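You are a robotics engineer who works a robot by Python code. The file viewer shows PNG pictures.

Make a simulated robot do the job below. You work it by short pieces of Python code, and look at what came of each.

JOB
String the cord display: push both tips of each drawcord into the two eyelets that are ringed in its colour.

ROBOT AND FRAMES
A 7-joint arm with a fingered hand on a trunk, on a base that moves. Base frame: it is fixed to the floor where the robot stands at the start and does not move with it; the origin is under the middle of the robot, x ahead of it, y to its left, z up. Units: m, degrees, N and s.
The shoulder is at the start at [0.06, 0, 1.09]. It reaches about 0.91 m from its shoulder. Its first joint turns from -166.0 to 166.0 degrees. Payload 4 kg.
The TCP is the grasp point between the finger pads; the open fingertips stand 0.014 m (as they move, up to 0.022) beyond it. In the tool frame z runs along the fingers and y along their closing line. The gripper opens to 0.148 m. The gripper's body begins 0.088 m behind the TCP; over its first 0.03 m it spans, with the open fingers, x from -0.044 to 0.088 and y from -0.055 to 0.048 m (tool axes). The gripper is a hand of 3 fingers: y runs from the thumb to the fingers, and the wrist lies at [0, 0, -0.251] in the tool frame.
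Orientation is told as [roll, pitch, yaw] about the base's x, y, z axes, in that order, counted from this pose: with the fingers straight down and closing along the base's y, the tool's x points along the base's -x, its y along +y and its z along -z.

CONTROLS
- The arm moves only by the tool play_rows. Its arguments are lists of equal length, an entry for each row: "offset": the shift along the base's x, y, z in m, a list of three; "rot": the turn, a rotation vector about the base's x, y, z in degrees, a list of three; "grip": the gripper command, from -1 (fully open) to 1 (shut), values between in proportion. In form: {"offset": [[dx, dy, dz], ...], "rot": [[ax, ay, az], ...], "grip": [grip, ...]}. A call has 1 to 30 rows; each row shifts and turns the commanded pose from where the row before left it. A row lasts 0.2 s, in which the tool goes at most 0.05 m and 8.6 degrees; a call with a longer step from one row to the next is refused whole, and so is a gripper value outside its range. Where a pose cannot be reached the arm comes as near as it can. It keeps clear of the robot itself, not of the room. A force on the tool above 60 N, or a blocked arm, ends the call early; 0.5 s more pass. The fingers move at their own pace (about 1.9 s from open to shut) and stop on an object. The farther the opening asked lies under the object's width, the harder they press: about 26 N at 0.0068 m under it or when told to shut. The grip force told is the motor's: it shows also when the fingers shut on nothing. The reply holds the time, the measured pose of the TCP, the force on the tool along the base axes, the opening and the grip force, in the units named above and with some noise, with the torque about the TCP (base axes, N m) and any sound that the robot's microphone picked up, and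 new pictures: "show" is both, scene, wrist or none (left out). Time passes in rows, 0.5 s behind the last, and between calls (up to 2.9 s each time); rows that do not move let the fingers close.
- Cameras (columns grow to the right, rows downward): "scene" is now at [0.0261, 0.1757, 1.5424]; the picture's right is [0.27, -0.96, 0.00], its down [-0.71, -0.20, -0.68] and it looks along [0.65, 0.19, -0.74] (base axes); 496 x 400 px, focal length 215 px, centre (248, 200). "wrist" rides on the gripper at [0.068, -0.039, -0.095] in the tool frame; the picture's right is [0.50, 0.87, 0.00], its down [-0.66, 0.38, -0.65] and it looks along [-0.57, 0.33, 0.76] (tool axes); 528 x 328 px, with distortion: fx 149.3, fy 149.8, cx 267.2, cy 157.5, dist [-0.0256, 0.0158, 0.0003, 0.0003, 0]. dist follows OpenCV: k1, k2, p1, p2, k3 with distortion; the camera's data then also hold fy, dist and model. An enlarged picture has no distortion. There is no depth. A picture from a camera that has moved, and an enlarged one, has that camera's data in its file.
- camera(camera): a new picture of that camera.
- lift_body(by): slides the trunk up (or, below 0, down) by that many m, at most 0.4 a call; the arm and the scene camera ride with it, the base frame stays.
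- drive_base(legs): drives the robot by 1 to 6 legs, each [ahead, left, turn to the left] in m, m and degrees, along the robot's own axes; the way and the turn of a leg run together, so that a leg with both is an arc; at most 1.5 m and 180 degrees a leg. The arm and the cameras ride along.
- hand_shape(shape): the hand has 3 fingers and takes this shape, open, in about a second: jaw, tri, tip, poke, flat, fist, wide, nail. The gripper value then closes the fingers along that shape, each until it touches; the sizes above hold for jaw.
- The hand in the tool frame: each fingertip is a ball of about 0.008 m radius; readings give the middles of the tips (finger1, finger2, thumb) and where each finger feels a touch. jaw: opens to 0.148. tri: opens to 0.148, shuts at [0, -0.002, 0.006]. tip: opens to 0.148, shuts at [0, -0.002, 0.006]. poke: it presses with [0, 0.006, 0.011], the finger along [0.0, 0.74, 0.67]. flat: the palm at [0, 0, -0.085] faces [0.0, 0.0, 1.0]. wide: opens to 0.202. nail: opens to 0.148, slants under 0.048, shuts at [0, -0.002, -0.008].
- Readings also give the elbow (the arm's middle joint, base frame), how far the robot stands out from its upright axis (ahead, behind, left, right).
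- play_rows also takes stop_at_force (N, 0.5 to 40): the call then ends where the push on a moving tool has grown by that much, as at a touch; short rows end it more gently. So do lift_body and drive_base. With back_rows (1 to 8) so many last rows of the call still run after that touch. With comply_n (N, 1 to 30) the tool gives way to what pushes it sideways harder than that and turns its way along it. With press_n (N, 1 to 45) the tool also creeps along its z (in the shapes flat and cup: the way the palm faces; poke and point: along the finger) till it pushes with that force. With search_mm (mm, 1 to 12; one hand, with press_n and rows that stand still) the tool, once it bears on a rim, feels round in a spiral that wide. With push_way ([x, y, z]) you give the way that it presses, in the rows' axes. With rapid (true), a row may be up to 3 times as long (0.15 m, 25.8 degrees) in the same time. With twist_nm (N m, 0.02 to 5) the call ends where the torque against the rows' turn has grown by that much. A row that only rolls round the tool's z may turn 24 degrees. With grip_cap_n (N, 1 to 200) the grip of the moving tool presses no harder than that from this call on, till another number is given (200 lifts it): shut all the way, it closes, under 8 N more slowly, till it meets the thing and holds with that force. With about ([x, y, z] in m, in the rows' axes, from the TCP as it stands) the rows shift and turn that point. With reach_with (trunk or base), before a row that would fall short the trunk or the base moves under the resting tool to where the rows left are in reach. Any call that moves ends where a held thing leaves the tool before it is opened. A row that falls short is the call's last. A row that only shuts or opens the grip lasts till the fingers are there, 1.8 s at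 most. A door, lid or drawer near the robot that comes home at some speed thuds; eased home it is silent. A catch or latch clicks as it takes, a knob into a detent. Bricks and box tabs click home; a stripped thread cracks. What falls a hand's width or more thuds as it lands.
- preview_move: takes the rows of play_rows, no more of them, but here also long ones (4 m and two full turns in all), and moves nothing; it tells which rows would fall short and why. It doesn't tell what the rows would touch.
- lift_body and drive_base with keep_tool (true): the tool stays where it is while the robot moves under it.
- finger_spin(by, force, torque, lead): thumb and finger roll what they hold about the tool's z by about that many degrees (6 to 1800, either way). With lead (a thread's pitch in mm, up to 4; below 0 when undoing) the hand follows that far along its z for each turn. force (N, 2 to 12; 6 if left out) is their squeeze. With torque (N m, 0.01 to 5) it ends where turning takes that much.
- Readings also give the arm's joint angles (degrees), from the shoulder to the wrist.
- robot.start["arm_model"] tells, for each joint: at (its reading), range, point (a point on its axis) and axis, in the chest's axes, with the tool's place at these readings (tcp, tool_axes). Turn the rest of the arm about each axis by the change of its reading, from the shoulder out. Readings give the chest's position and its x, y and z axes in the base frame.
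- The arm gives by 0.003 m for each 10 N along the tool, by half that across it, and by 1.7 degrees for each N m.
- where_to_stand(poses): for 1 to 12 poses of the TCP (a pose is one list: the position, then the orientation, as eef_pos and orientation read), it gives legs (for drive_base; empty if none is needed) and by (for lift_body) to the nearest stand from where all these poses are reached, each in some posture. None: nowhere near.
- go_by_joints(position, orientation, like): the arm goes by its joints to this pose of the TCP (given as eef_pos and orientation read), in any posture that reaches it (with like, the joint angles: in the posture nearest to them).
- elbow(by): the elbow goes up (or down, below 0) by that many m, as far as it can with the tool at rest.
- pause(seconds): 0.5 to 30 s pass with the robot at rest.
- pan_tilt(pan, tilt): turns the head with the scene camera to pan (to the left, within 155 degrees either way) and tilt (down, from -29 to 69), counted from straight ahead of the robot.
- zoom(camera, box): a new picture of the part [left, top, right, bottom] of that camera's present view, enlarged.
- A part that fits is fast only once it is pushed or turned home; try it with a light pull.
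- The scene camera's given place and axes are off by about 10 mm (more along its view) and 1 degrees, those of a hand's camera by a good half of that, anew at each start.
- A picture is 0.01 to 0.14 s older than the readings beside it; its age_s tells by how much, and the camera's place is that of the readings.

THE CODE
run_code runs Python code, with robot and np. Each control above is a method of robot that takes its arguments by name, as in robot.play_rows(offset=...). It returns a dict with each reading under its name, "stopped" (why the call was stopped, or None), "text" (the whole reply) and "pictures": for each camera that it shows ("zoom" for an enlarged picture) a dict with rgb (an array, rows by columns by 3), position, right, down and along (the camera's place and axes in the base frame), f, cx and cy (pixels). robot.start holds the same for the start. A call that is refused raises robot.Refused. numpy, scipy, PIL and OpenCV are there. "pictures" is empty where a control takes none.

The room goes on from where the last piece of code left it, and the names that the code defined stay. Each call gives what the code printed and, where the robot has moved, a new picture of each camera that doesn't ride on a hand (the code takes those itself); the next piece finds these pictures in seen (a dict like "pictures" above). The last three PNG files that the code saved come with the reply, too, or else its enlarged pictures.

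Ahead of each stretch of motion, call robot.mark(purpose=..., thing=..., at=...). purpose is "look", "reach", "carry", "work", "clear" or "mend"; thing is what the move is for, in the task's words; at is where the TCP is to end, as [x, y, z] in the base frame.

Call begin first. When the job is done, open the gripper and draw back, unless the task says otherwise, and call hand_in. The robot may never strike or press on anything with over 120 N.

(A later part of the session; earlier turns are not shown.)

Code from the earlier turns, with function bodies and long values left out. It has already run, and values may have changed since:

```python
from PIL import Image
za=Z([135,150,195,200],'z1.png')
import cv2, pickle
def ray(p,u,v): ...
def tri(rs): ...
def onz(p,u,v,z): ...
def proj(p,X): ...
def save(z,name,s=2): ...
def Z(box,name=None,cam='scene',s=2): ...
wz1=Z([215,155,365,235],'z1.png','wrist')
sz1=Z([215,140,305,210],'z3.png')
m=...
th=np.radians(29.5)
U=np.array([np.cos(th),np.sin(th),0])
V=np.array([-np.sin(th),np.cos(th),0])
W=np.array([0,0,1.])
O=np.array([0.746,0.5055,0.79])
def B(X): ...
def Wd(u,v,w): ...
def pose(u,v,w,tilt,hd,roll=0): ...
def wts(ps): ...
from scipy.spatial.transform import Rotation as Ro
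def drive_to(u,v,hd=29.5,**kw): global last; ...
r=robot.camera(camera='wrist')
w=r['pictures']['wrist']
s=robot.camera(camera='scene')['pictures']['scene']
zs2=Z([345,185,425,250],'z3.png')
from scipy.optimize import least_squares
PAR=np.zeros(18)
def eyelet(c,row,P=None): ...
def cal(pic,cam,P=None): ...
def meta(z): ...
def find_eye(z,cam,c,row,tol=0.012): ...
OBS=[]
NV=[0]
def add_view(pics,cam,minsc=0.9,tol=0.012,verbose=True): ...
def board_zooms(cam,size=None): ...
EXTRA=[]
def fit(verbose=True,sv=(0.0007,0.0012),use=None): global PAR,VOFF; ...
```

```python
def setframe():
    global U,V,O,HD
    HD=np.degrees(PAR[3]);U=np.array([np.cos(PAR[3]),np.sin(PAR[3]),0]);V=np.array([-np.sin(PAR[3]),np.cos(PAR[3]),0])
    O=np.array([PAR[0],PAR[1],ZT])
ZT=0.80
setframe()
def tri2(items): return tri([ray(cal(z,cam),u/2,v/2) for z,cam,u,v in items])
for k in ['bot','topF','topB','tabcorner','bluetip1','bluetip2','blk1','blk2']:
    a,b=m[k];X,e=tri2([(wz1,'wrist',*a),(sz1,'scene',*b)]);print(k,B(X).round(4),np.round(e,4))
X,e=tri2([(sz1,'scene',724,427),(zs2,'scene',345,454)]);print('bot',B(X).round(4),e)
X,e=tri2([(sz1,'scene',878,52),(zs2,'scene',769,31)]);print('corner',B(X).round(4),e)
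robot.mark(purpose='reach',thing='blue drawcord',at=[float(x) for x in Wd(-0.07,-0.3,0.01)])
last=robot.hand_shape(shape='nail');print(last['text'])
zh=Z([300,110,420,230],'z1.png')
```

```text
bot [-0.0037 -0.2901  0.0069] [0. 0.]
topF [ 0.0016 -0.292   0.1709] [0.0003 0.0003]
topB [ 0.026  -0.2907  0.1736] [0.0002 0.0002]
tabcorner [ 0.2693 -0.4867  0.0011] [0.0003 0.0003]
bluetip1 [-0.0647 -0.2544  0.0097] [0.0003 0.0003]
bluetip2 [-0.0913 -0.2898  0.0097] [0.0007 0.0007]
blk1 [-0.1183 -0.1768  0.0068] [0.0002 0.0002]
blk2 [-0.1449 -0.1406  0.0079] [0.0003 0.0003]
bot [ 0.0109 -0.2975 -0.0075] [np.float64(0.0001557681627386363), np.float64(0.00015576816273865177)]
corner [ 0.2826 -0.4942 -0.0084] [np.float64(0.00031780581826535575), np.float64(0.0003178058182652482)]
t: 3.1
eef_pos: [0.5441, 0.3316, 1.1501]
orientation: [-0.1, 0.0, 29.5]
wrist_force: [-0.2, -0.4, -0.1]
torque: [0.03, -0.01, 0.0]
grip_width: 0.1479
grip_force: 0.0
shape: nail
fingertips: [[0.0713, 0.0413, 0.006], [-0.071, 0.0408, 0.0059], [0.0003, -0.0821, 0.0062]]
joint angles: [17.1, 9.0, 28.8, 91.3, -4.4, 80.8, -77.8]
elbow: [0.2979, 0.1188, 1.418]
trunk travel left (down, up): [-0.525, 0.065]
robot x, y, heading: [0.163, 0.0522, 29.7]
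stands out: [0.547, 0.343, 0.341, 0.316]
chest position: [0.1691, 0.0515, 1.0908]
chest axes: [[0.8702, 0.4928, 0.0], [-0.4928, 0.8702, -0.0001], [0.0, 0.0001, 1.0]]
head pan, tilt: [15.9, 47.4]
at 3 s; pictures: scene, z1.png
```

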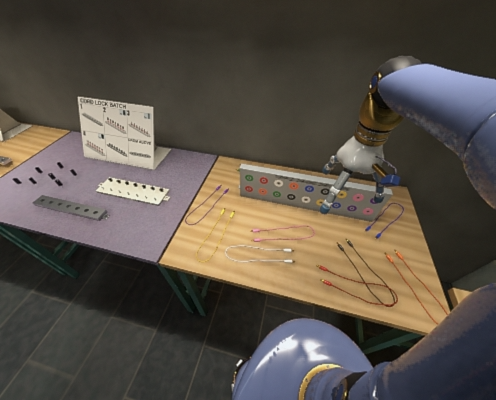

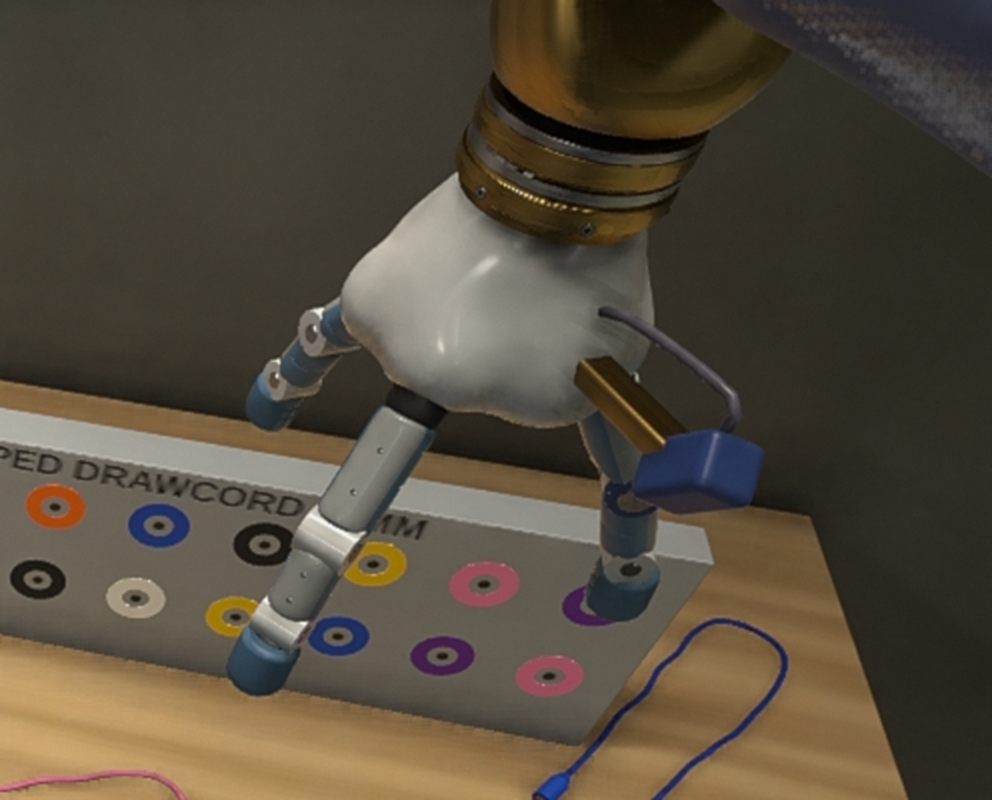

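```python
R0=np.diag([-1.,1,-1])
def Rof(r): return Ro.from_euler('xyz',r['orientation'],degrees=True).as_matrix()@R0
def ori(R): return Ro.from_matrix(R@R0).as_euler('xyz',degrees=True)
def Rz(a): return Ro.from_euler('z',a,degrees=True).as_matrix()
def Ry(a): return Ro.from_euler('y',a,degrees=True).as_matrix()
def Rx(a): return Ro.from_euler('x',a,degrees=True).as_matrix()
def gw(wd): return float(np.clip(1-wd/0.074,-1,1))
G=[-1.0]
def path_rows(wps,step=0.04,rstep=8.0,start=None):
    # wps: list of (pos,R,grip[,step]); straight pieces
    P,R=(np.array(last['eef_pos']),Rof(last)) if start is None else start
    g=G[0];off=[];rot=[];gr=[]
    for wp in wps:
        P2=P if wp[0] is None else np.array(wp[0],float);R2=R if wp[1] is None else wp[1];g2=g if wp[2] is None else wp[2]
        st=wp[3] if len(wp)>3 else step
        rv=Ro.from_matrix(R2@R.T).as_rotvec(degrees=True)
        n=max(1,int(np.ceil(max(np.linalg.norm(P2-P)/st,np.linalg.norm(rv)/rstep)-1e-6)))
        for i in range(n):
            off.append(((P2-P)/n).tolist());rot.append((rv/n).tolist());gr.append(float(g2))
        P,R,g=P2,R2,g2
    return off,rot,gr
def brief(r):
    print('t',r['t'],'B',B(r['eef_pos']).round(4),'ori',np.round(r['orientation'],1),'F',r['wrist_force'],'T',r['torque'],'w',r['grip_width'],'gf',r['grip_force'],'stop',r['stopped'])
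    known=('t:','eef_pos','orientation','wrist_force','torque','grip_width','grip_force','shape','elbow','trunk travel','robot x','stands out','chest','head pan')
    for l in r['text'].split('\n'):
        if not l.startswith(known): print('   ',l)
def go(wps,step=0.04,rstep=8.0,quiet=False,**kw):
    global last
    off,rot,gr=path_rows(wps,step,rstep)
    for i in range(0,len(off),30):
        last=robot.play_rows(offset=off[i:i+30],rot=rot[i:i+30],grip=gr[i:i+30],**kw)
        G[0]=gr[min(i+30,len(gr))-1]
        if last['stopped']: break
    if not quiet: brief(last)
    return last
def mark(purpose,thing,at): robot.mark(purpose=purpose,thing=thing,at=[float(x) for x in at])
P=Wd(-0.16,-0.22,0.17)
mark('reach','blue drawcord',P)
r=go([(P,Rz(HD)@R0,gw(0.03),0.025)])
r=robot.camera(camera='wrist'); w=r['pictures']['wrist']; save(w,'z1.png')
s=robot.camera(camera='scene')['pictures']['scene']
uv=proj(cal(s,'scene'),P+[0,0,0.05]);zh=Z([uv[0]-50,uv[1]-40,uv[0]+50,uv[1]+40],'z2.png')
```

```text
t 5.8 B [-0.1612 -0.2213  0.1725] ori [ 0.1  0.  30.8] F [0.1, 0.6, 0.1] T [0.04, -0.01, -0.01] w 0.0313 gf 0.1 stop None
    fingertips: [[0.0197, 0.0105, -0.0092], [-0.0199, 0.0113, -0.0093], [0.0, -0.0244, -0.0066]]
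    joint angles: [28.1, 32.0, 19.6, 90.9, -11.8, 59.2, -96.3]
    joints allow a turn about the tool's z of: [320.0, -110.0]
at 6 s; pictures: scene, z1.png, z2.png
```

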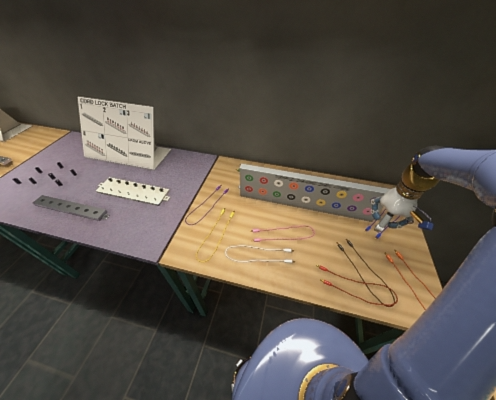

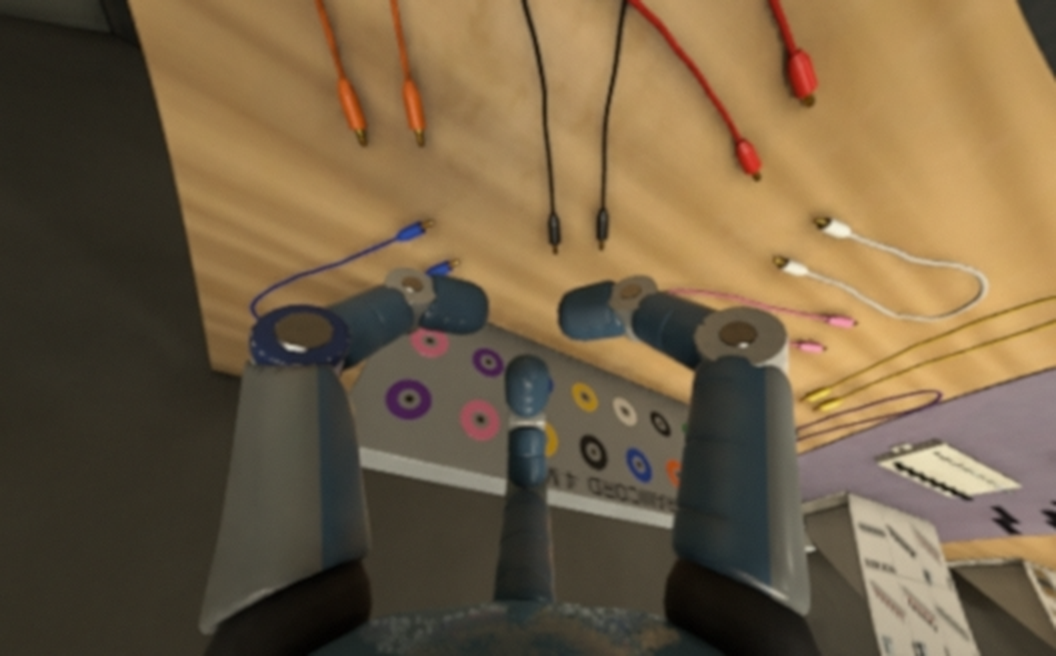

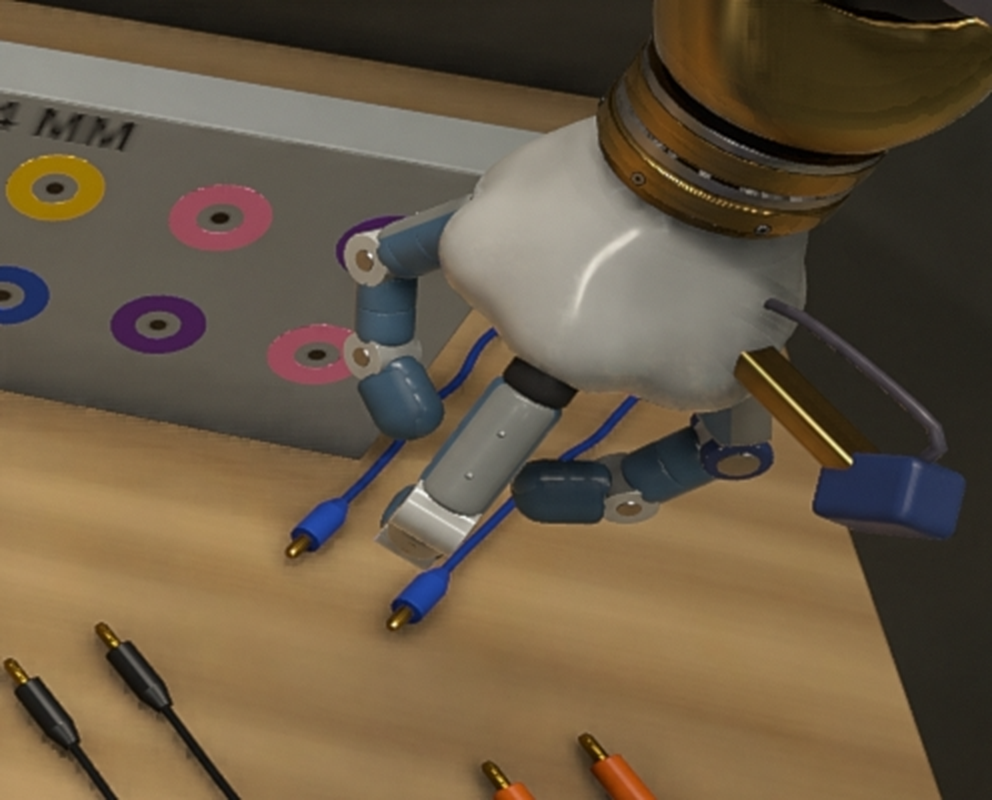

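```python
add_view(board_zooms('wrist',140),'wrist',verbose=False)
fit();setframe()
def toT(X,r=None):
    r=last if r is None else r
    return Rof(r).T@(np.array(X)-r['eef_pos'])
for nm,a,b in [('th pip',(304,331),(740,464)),('th dip',(412,286),(630,508))]:
    X,e=tri2([(w,'wrist',*a),(zh,'scene',*b)]);print(nm,toT(X).round(4),np.round(e,4))
last=robot.hand_shape(shape='tip');G[0]=-1;brief(last)
```

```text
board [0.7191 0.4895 0.8649] 30.96 [0.06202 0.06492] sd [2.8 3.  4.9 4.3 0.2 0.3]
scene [-9.9 -7.  15.8] [-0.53  0.72 -0.26] sd [2.  3.7 3.9 2.4 3.2 3.3]
wrist [ 0.8 -2.  -4.8] [ 0.36  0.76 -0.32] sd [2.5 3.6 4.  1.9 2.9 3.2]
rms mm 0.03599220979758209
views {0: [-0.1, -0.1, 0.1, 0.1, -0.3, 0.3], 1: [-0.1, 0.0, -0.1, -0.2, -0.4, -0.2], 2: [0.1, -0.0, -0.0, -0.1, 0.4, -0.4], 3: [0.5, -0.0, 0.3, 0.2, 0.9, 0.3], 4: [-0.4, -0.1, -0.3, 0.1, -0.3, -0.2]}
th pip [ 0.0062 -0.062  -0.0476] [0.0001 0.0001]
th dip [ 0.0046 -0.0467 -0.0171] [0.0002 0.0002]
t 6.7 B [-0.1567 -0.2253  0.1728] ori [ 0.  -0.1 30.7] F [0.1, 0.2, 0.1] T [-0.01, -0.01, -0.01] w 0.1402 gf 0.1 stop None
    fingertips: [[0.068, 0.0397, 0.0071], [-0.0693, 0.039, 0.0066], [0.0001, -0.0803, 0.0066]]
    joint angles: [28.0, 31.9, 19.6, 91.1, -11.9, 59.0, -96.2]
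at 7 s; pictures: scene, 053_zoom.png, 054_zoom.png, 055_zoom.png
```

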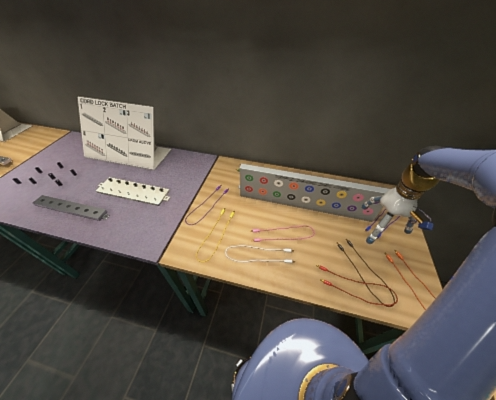

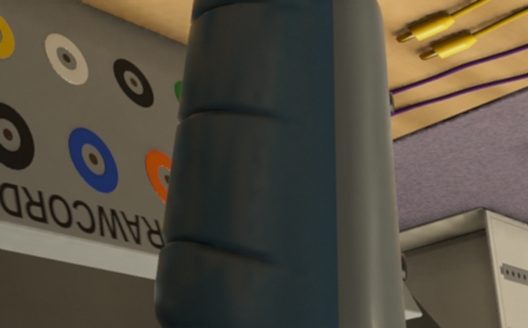

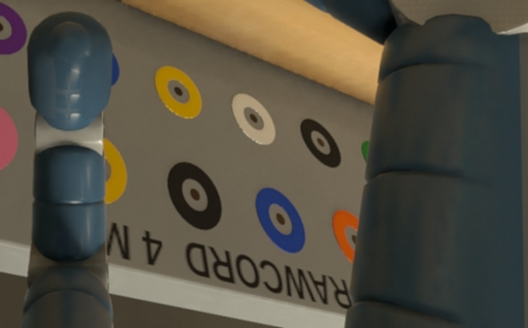

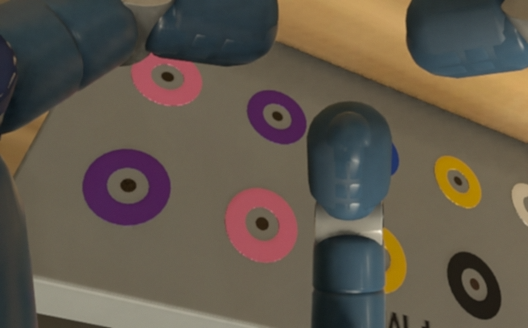

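```python
import time
for k in ['bot','tabcorner','blk1','blk2']:
    a,b=m[k];X,e=tri2([(wz1,'wrist',*a),(sz1,'scene',*b)]);print(k,B(X).round(4),np.round(e,4))
def full(cam): return robot.camera(camera=cam)['pictures'][cam]
def ZA(X,cam,half=0.05,name=None,s=2,f=None):
    f=full(cam) if f is None else f;q=cal(f,cam);uv=proj(q,X);h,wd=f['rgb'].shape[:2]
    d=(np.array(X)-q['position'])@q['along'];bh=min(h,2*half/d*f['f']);bw=bh*wd/h
    l=np.clip(uv[0]-bw/2,0,wd-bw);t=np.clip(uv[1]-bh/2,0,h-bh)
    return Z([l,t,l+bw,t+bh],name,cam,s)
def topview(z,cam,u,v,half=0.06,wpl=0.006,res=0.0002,grid=0.01):
    q=cal(z,cam);n=int(2*half/res)
    cs=[Wd(u+half,v+half,wpl),Wd(u+half,v-half,wpl),Wd(u-half,v-half,wpl),Wd(u-half,v+half,wpl)]
    H=cv2.getPerspectiveTransform(np.float32([[0,0],[n,0],[n,n],[0,n]])-0.5,np.float32([proj(q,c) for c in cs])-0.5)
    return cv2.warpPerspective(z['rgb'],H,(n,n),flags=cv2.INTER_CUBIC|cv2.WARP_INVERSE_MAP)
ZT=0.805;setframe()
zw1=ZA(Wd(-0.255,0.04,0.006),'scene',0.06,'z1.png')
E1=np.array([np.cos(np.pi/6),0.5,0]);EZ=np.array([0,0,1.])
def RH(hd,tilt,spin=-150,roll=0): return Rz(HD+hd)@Rx(roll)@Ry(-tilt)@Rz(spin)@R0
CP=-0.008*E1+0.007*EZ
def arc(P0,P1,a0,a1,g,n=None,bump=0):
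    a0=np.array(a0,float);a1=np.array(a1,float)
    if n is None:
        tot=sum(np.degrees(Ro.from_matrix(RH(*(a0+(a1-a0)*(i+1)/20))@RH(*(a0+(a1-a0)*i/20)).T).magnitude()) for i in range(20))
        n=int(np.ceil(max(tot/7.5,(np.linalg.norm(P1-P0)+1.5*bump)/0.035,1)))
    return [(P0+(P1-P0)*t+W*bump*np.sin(np.pi*t),RH(*(a0+(a1-a0)*t)),g,0.049) for t in np.linspace(0,1,n+1)[1:]]
def pv(wps):
    off,rot,gr=path_rows(wps,0.049,8.5)
    while len(off)>30:
        o2=[];r2=[]
        for i in range(0,len(off),2):
            o2.append(np.sum(off[i:i+2],0).tolist());Rr=Ro.identity()
            for x in rot[i:i+2]:Rr=Ro.from_rotvec(x,degrees=True)*Rr
            r2.append(Rr.as_rotvec(degrees=True).tolist())
        off,rot,gr=o2,r2,gr[::2]
    print(robot.preview_move(offset=off,rot=rot,grip=gr)['text'])
P0=np.array(last['eef_pos']);P1=Wd(-0.255,0.05,0.08)
wp=arc(P0,P1,(0,0,0),(-75,55,-150),gw(0.03))
print(len(wp));pv(wp)
```

```text
bot [-0.0029 -0.288   0.0102] [0. 0.]
tabcorner [ 0.2679 -0.4832  0.0045] [0.0002 0.0002]
blk1 [-0.1169 -0.1754  0.0102] [0.0002 0.0002]
blk2 [-0.1433 -0.1394  0.0113] [0.0003 0.0003]
30
every row is in reach
fingertips at the last pose, as now bent (base frame): [[0.514, 0.367, 0.947], [0.415, 0.365, 0.847], [0.513, 0.466, 0.847]]
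at 7 s; pictures: scene, z1.png
```

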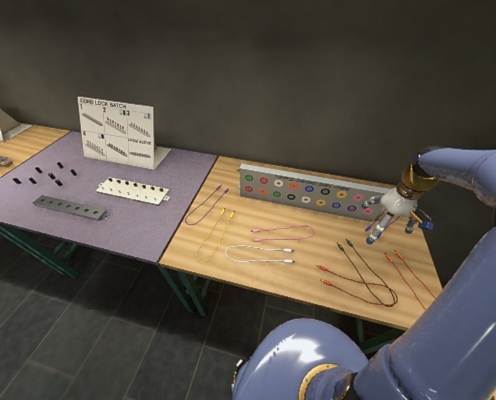

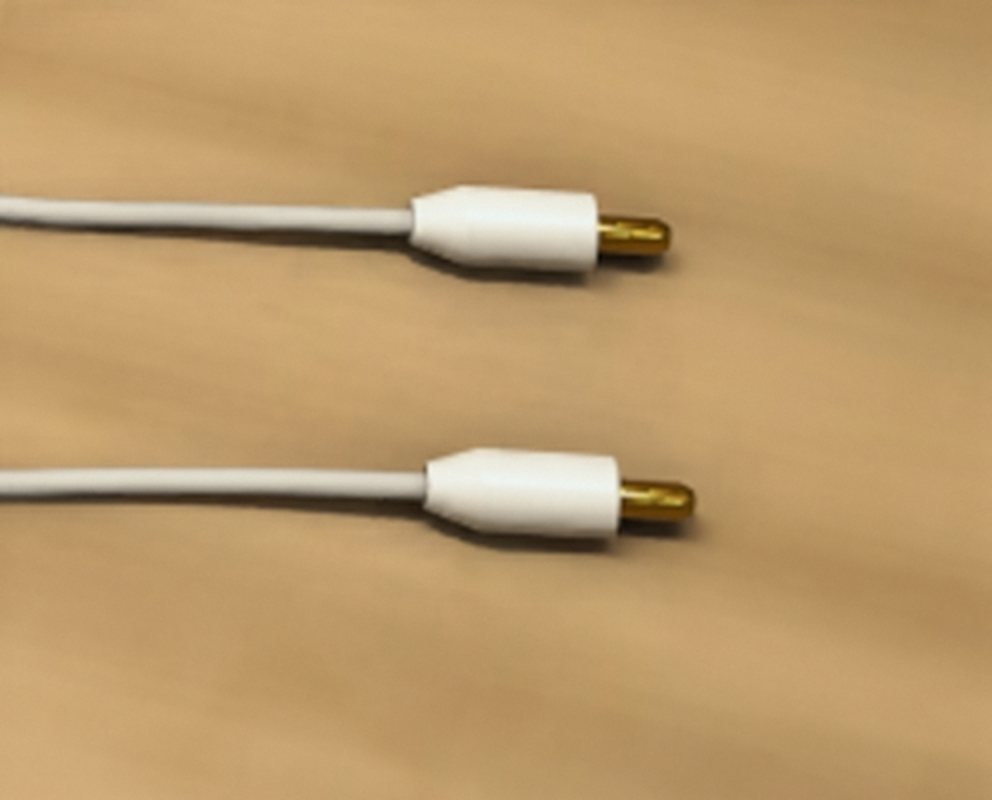

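```python
ZT=0.81;setframe()
q=cal(zw1,'scene')
def pt(q,u,v,w=0.0065): return onz(q,u/2,v/2,ZT+w)
for tip,fr,co,en in [((672,237),(598,233),(460,225),(412,222)),((697,501),(619,497),(478,489),(426,486))]:
    X=[pt(q,*x) for x in(tip,fr,co,en)]
    d=B(X[0])-B(X[3]);print(B(X[1]).round(4),np.degrees(np.arctan2(d[1],d[0])),[np.linalg.norm(X[i]-X[i+1]).round(4) for i in range(3)])
sc=np.linalg.norm(X[1]-q['position'])/q['f']/2;print('dia',sc*82,sc*39,sc*27)
F=pt(q,598,233);hd=-73.
a=Rz(HD+hd)@[1,0,0]
R=RH(hd,55);P1=F-0.0175*a-R@CP+W*0.06
mark('reach','white drawcord',P1-W*0.06)
r=go(arc(np.array(last['eef_pos']),P1,(0,0,0),(hd,55,-150),gw(0.028)),rstep=8.5)
w=full('wrist');save(w,'z1.png')
zh=ZA(P1-0.03*R[:,2],'scene',0.11,'z2.png')
```

```text
[-0.2264  0.029   0.0065] -79.07729735657178 [np.float64(0.0113), np.float64(0.0211), np.float64(0.0074)]
[-0.2692  0.021   0.0065] -78.84054567556186 [np.float64(0.0115), np.float64(0.0208), np.float64(0.0077)]
dia 0.012866476186528385 0.006119421600909841 0.004236522646783736
t 13.3 B [-0.229   0.047   0.0755] ori [  35.6   45.5 -177.1] F [0.8, -0.2, 0.5] T [0.0, 0.0, 0.03] w 0.0273 gf 0.1 stop None
    fingertips: [[0.0188, 0.0111, 0.0065], [-0.0192, 0.0114, 0.0064], [-0.0004, -0.022, 0.0061]]
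    joint angles: [-88.3, 75.1, -65.1, 97.8, 13.5, 58.6, 161.8]
    joints allow a turn about the tool's z of: [40.0, -360.0]
at 13 s; pictures: scene, z1.png, z2.png
```

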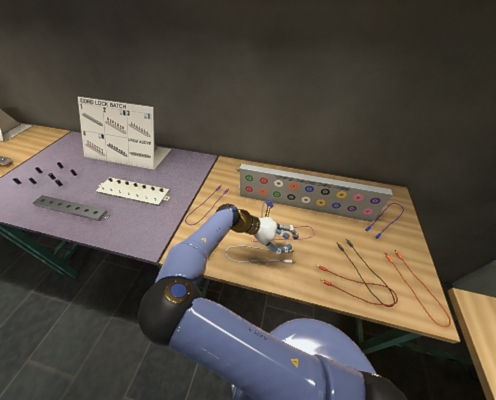

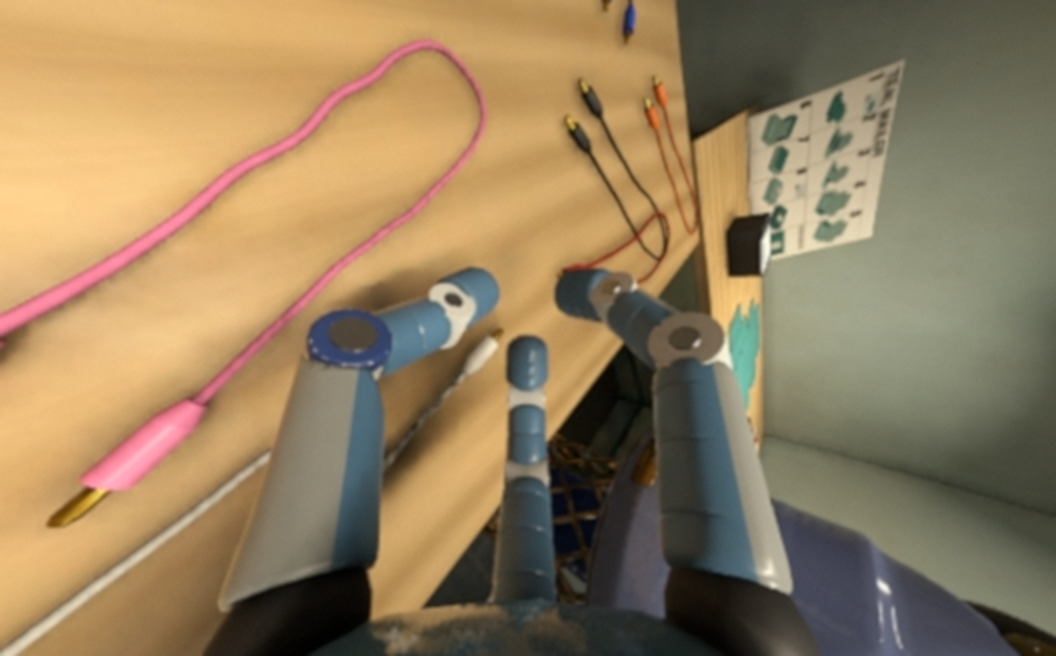

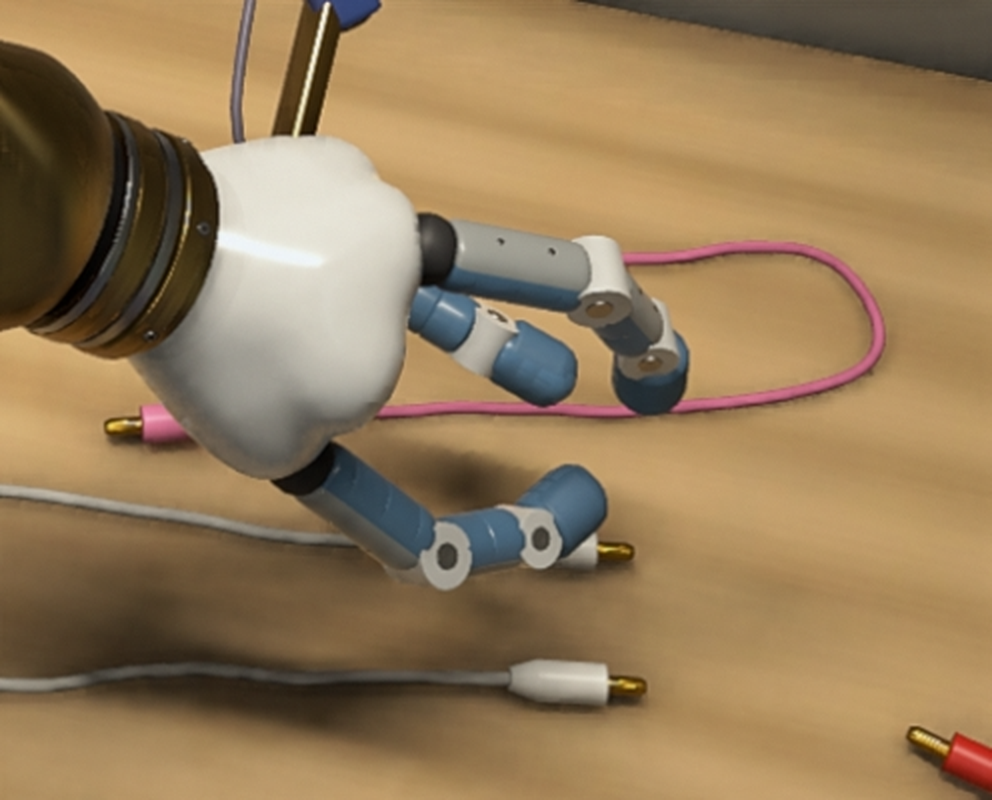

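```python
print(last['elbow'],last['trunk travel left (down, up)'])
t1=Z([265,0,375,80],'z1.png','wrist')
t2=Z([140,110,380,260],'z2.png','wrist')
t3=Z([10,180,130,280],'z3.png','wrist')
```

```text
[0.0968, 0.3885, 1.1645] [-0.525, 0.065]
at 13 s; pictures: z1.png, z2.png, z3.png
```

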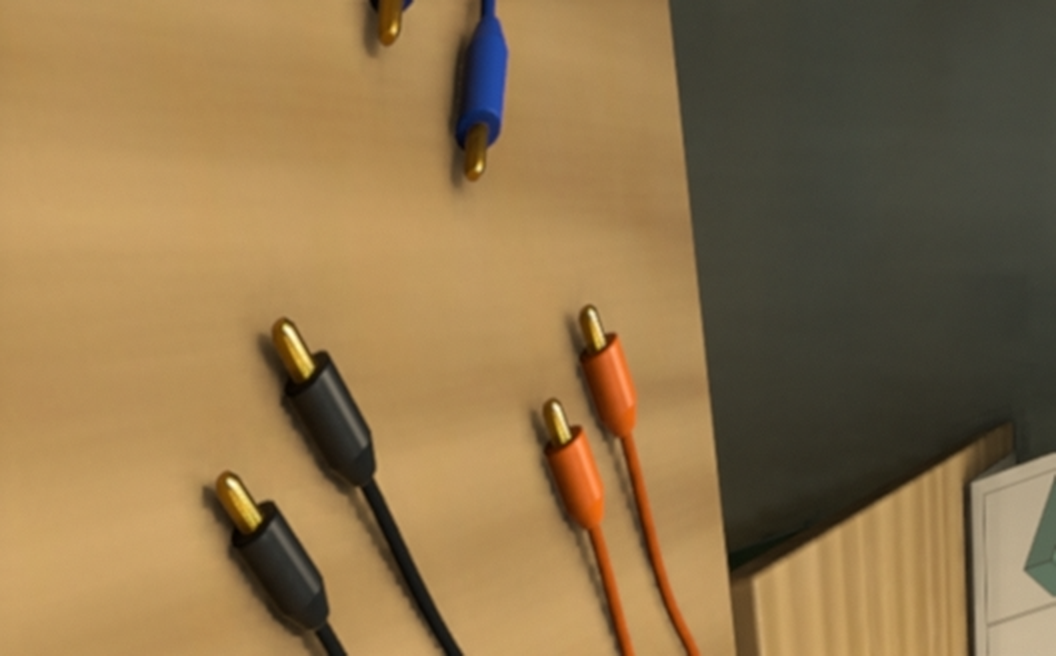

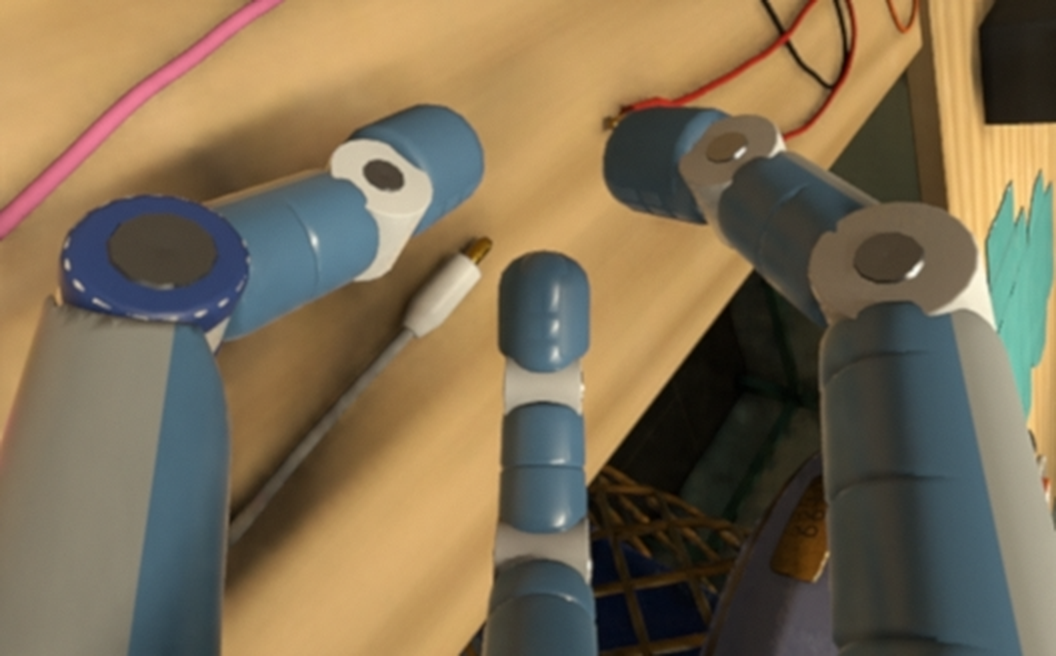

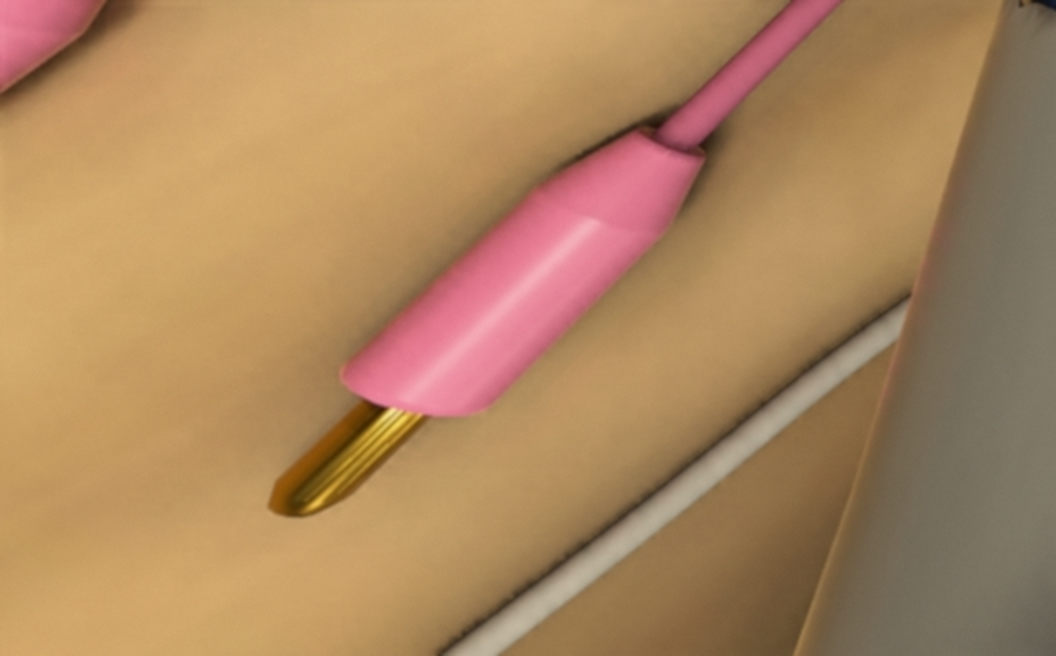

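```python
t4=Z([325,222,410,290],'z1.png')
t5=Z([250,215,312,272],'z2.png')
add_view(board_zooms('scene'),'scene',verbose=False)
t6=Z([250,170,528,328],'z3.png','wrist')
```

```text
at 13 s; pictures: z1.png, z2.png, z3.png
```

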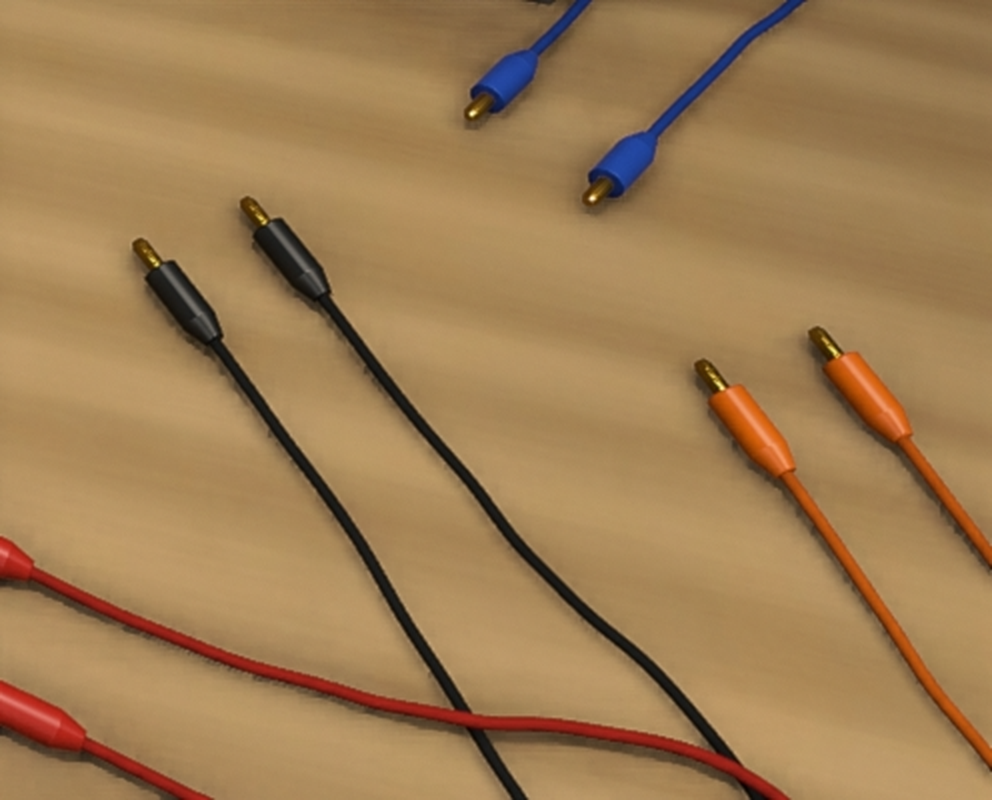

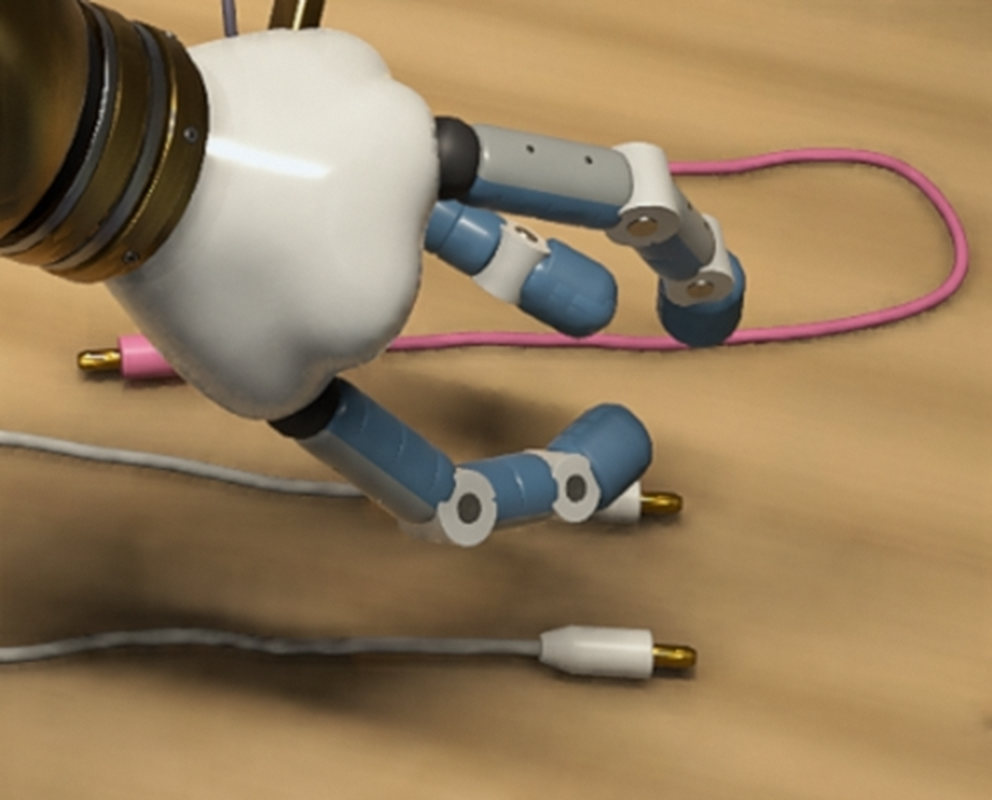

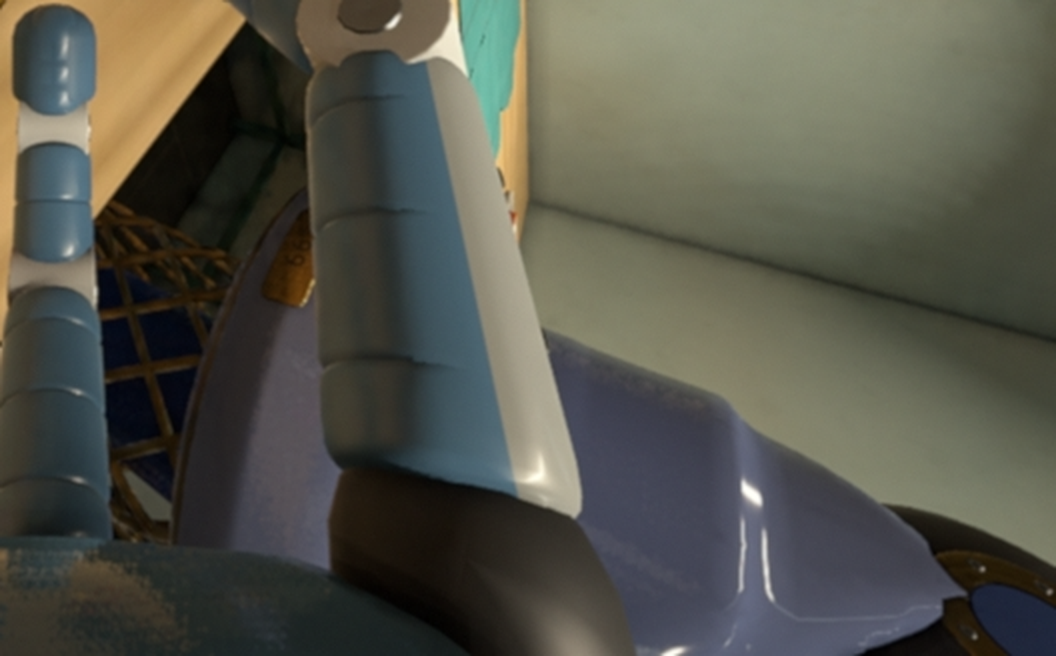

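```python
TIE=[]
def tie(vid,cam,z,d):
    for k,(u,v) in d.items(): TIE.append((vid,cam,meta(z),k,np.array([u/2,v/2])))
print(NV)
vs=NV[0]-1;vw=NV[0];NV[0]+=1
tie(vw,'wrist',t1,dict(b1=(388,34),b2=(475,170),k1=(285,331),k2=(229,485),o1=(590,315),o2=(553,408)))
tie(vs,'scene',t4,dict(b1=(474,113),b2=(592,197),k1=(249,206),k2=(141,248),o1=(818,336),o2=(704,369)))
tie(vw,'wrist',t3,dict(pk2=(298,492)));tie(vw,'wrist',t2,dict(w2=(482,246),dip=(385,175)))
tie(vs,'scene',t5,dict(pk2=(89,361),w2=(686,657),dip=(527,235)))
tie(0,'scene',sz1,dict(b1=(701,521),b2=(798,548),k1=(576,654),k2=(513,714),o1=(972,583),o2=(910,636)))
tie(1,'wrist',wz1,dict(b1=(337,179),b2=(276,149),k1=(470,104),k2=(538,70),o1=(158,101),o2=(222,72)))
def fit(verbose=True,sv=(0.0005,0.0010)):
    global PAR,VOFF,TP
    obs=OBS
    vids=sorted({o[0] for o in obs}|{t[0] for t in TIE});ix={v:i for i,v in enumerate(vids)}
    names=sorted({t[3] for t in TIE});ni={n:i for i,n in enumerate(names)};n0=18+6*len(vids)
    X0=[tri([ray(cal(t[2],t[1]),*t[4]) for t in TIE if t[3]==n])[0] for n in names]
    def res(x):
        P=x[:18];out=[];cache={}
        def cam_(vid,cam,m):
            if vid not in cache:
                Pv=P.copy();o=x[18+6*ix[vid]:24+6*ix[vid]]
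                if cam=='scene':Pv[6:12]+=o
                else:Pv[12:18]+=o
                cache[vid]=cal(m,cam,Pv)
            q=dict(cache[vid]);q.update(f=m['f'],cx=m['cx'],cy=m['cy']);return q
        for vid,cam,m,c,row,uv in obs:
            q=cam_(vid,cam,m);E=eyelet(c,row,P);dist=(E-q['position'])@q['along']
            out+=list((proj(q,E)-uv)/m['f']*dist/0.0002)
        for vid,cam,m,n,uv in TIE:
            q=cam_(vid,cam,m);E=x[n0+3*ni[n]:n0+3*ni[n]+3];dist=(E-q['position'])@q['along']
            out+=list((proj(q,E)-uv)/m['f']*dist/0.0005)
        zs=np.array([x[n0+3*ni[n]+2] for n in names if not n.startswith('dip')]);out+=list((zs-zs.mean())/0.0006)
        out+=list(P[6:9]/0.008)+list(P[9:12]/0.015)+list(P[12:15]/0.005)+list(P[15:18]/0.009)
        for i in range(len(vids)):
            o=x[18+6*i:24+6*i];out+=list(o[:3]/sv[0])+list(o[3:]/sv[1])
        for f in EXTRA: out+=list(f(P))
        return np.array(out)
    s=least_squares(res,np.r_[PAR,np.zeros(6*len(vids)),np.ravel(X0)],x_scale=0.001,loss='soft_l1',f_scale=3)
    PAR=s.x[:18].copy();VOFF={v:s.x[18+6*i:24+6*i] for v,i in ix.items()};TP={n:s.x[n0+3*i:n0+3*i+3] for n,i in ni.items()}
    setframe()
    if verbose:
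        sd=np.sqrt(np.diag(np.linalg.inv(s.jac.T@s.jac)))
        print('board',PAR[:3].round(4),np.degrees(PAR[3]).round(2),PAR[4:6].round(5),'sd',(sd[:6]*1000).round(1))
        print('scene',(PAR[6:9]*1000).round(1),np.degrees(PAR[9:12]).round(2),'sd',(sd[6:12]*1000).round(1))
        print('wrist',(PAR[12:15]*1000).round(1),np.degrees(PAR[15:18]).round(2),'sd',(sd[12:18]*1000).round(1))
        print('rms mm',np.sqrt(np.mean(s.fun[:2*len(obs)]**2))*0.2,'tie',np.sqrt(np.mean(s.fun[2*len(obs):2*len(obs)+2*len(TIE)]**2))*0.5)
        print('views',{v:(o*1000).round(1).tolist() for v,o in list(VOFF.items())[-4:]})
fit()
print({k:B(v).round(4).tolist() for k,v in TP.items()})
def tips(r=None):
    r=last if r is None else r
    return [np.array(r['eef_pos'])+Rof(r)@np.array(t) for t in r['fingertips']]
def overlay(z,cam,name,balls=(),lines=(),s=2):
    q=cal(z,cam);im=cv2.resize(z['rgb'],None,fx=s,fy=s,interpolation=cv2.INTER_CUBIC)
    for X,rad in balls:
        uv=proj(q,X)*s-0.5;d=(X-q['position'])@q['along']
        cv2.circle(im,tuple(np.round(uv*8).astype(int).tolist()),int(rad/d*q['f']*s*8),(255,0,0),1,cv2.LINE_AA,3)
    for L in lines:
        cv2.polylines(im,[np.round((np.array([proj(q,X) for X in L])*s-0.5)*8).astype(np.int32)],False,(0,255,0),1,cv2.LINE_AA,3)
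    if name: Image.fromarray(im).save(name)
    return im
overlay(t2,'wrist','z1.png',[(t,0.008) for t in tips()]);overlay(t5,'scene','z2.png',[(t,0.008) for t in tips()]);
```

```text
[6]
board [0.7175 0.4881 0.8604] 30.78 [0.0619 0.0649] sd [1.8 0.8 2.9 2.  0.2 0.2]
scene [-11.5  -5.2  19.7] [-0.67  0.84 -0.14] sd [1.3 1.7 1.9 1.5 1.6 1.6]
wrist [ 2.6 -5.5 -2.3] [ 0.49  0.65 -0.15] sd [1.7 1.6 1.9 1.2 1.5 1.6]
rms mm 0.038591597251451004 tie 0.47926103928424213
views {3: [0.2, 0.1, 0.9, -0.3, 0.9, 0.4], 4: [-0.2, -0.3, -0.6, -0.0, -0.2, 0.1], 5: [-0.1, -0.1, -0.1, -0.1, 0.3, 0.0], 6: [0.1, 0.0, -0.1, 0.8, 0.1, 0.1]}
{'b1': [-0.0599, -0.2539, -0.0033], 'b2': [-0.0857, -0.289, -0.0032], 'dip': [-0.2009, 0.0716, 0.0758], 'k1': [-0.1181, -0.1766, -0.0039], 'k2': [-0.1439, -0.1407, -0.0036], 'o1': [-0.1223, -0.3538, -0.0037], 'o2': [-0.144, -0.3155, -0.0038], 'pk2': [-0.2176, 0.1807, -0.0036], 'w2': [-0.2638, 0.011, -0.0038]}
at 13 s; pictures: z1.png, z2.png
```

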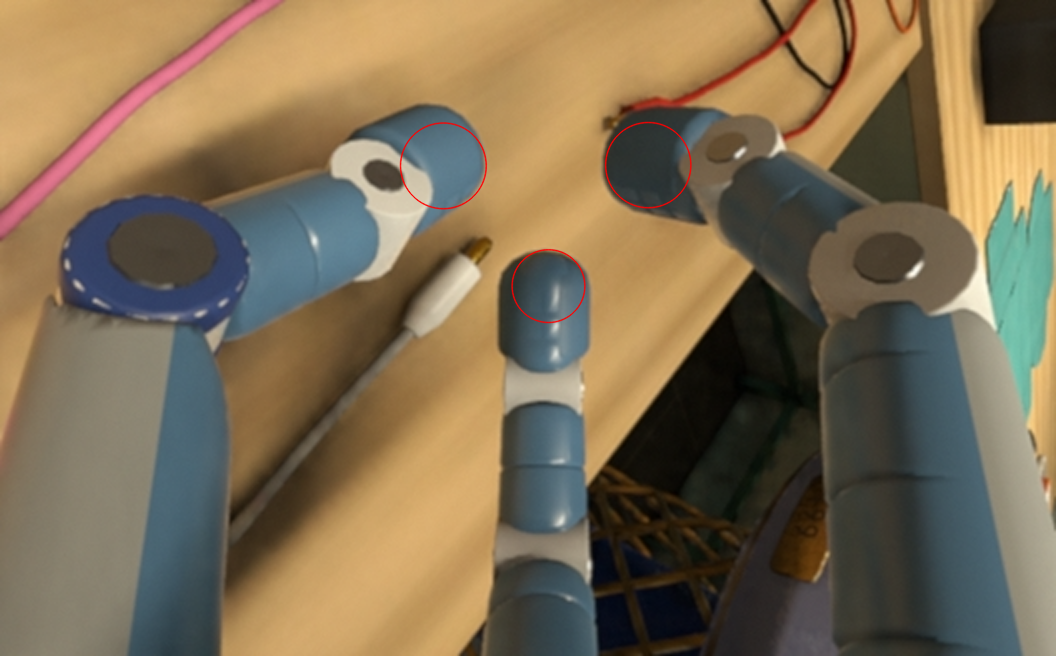

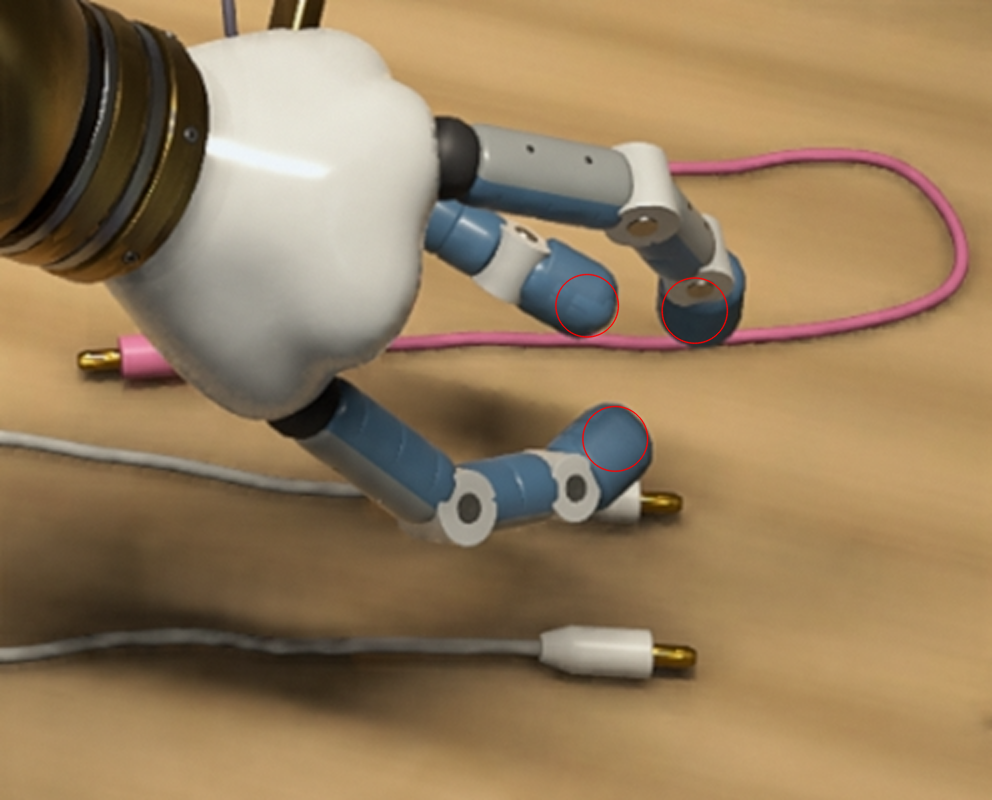

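```python
ZT=0.80;setframe()
Rt=Rof(last);Pt=np.array(last['eef_pos'])
q=cal(t5,'scene')
e2=np.array([-np.cos(np.pi/6),0.5,0]);n2=np.cross(EZ,e2)
for nm,uv in [('pip',(469,509)),('dip',(576,488))]:
    o,d=ray(q,uv[0]/2,uv[1]/2);o=toT(o);d=Rt.T@d
    sg=np.sign(o@n2);t=(sg*0.009-o@n2)/(d@n2);X=o+t*d;X-=sg*0.009*n2
    print(nm,'r',X@e2,'z',X[2],'height over ball',(Rt@(X-np.array(last['fingertips'][1])))[2])
print('thumb dip',toT(TP['dip']))
q=cal(zw1,'scene')
for tip,fr,co,en in [((672,237),(598,233),(460,225),(412,222)),((697,501),(619,497),(478,489),(426,486))]:
    X=[pt(q,*x) for x in(tip,fr,co,en)]
    d=B(X[0])-B(X[3]);print(B(X[1]).round(4),np.degrees(np.arctan2(d[1],d[0])),[np.linalg.norm(X[i]-X[i+1]).round(4) for i in range(3)])
sc=np.linalg.norm(X[1]-q['position'])/q['f']/2;print('dia',sc*82,sc*39,sc*27)
LP,LC,LS,RS,RP=0.012,0.021,0.029,0.0065,0.003
def plug_lines(F,a):
    a=a/np.linalg.norm(a);b=np.cross(a,W+[0.01,0,0]);b/=np.linalg.norm(b);c=np.cross(a,b);t=np.linspace(0,2*np.pi,25)[:,None]
    cir=lambda s,r:F+s*a+r*(np.cos(t)*b+np.sin(t)*c)
    return [cir(0,RS),cir(-LC,RS),cir(-LS,0.0037),cir(0,RP),cir(LP-0.002,RP),np.array([F-0.04*a,F+LP*a])]
F=pt(q,619,497);a=Rz(HD-79)@[1,0,0]
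overlay(t2,'wrist','z1.png',lines=plug_lines(F,a));
q2=cal(t3,'wrist');F2=pt(q2,414,385);e=pt(q2,672,140);a2=(F2-e)/np.linalg.norm(F2-e);print(np.linalg.norm(F2-e))
overlay(t3,'wrist','z2.png',lines=plug_lines(F2,a2));
```

```text
pip r 0.050929532021546875 z -0.041429455762870604 height over ball 0.015232711926060948
dip r 0.03815150165579001 z -0.010625048129002335 height over ball 0.0029630599409312206
thumb dip [ 0.00825024 -0.03255512 -0.01351095]
[-0.2225  0.0282  0.0065] -79.07110021059233 [np.float64(0.0114), np.float64(0.0213), np.float64(0.0074)]
[-0.2656  0.0201  0.0065] -78.83538887113605 [np.float64(0.0116), np.float64(0.0209), np.float64(0.0077)]
dia 0.012957622804643243 0.006162771821720567 0.004266534338114239
0.028014266958557365
at 13 s; pictures: z1.png, z2.png
```

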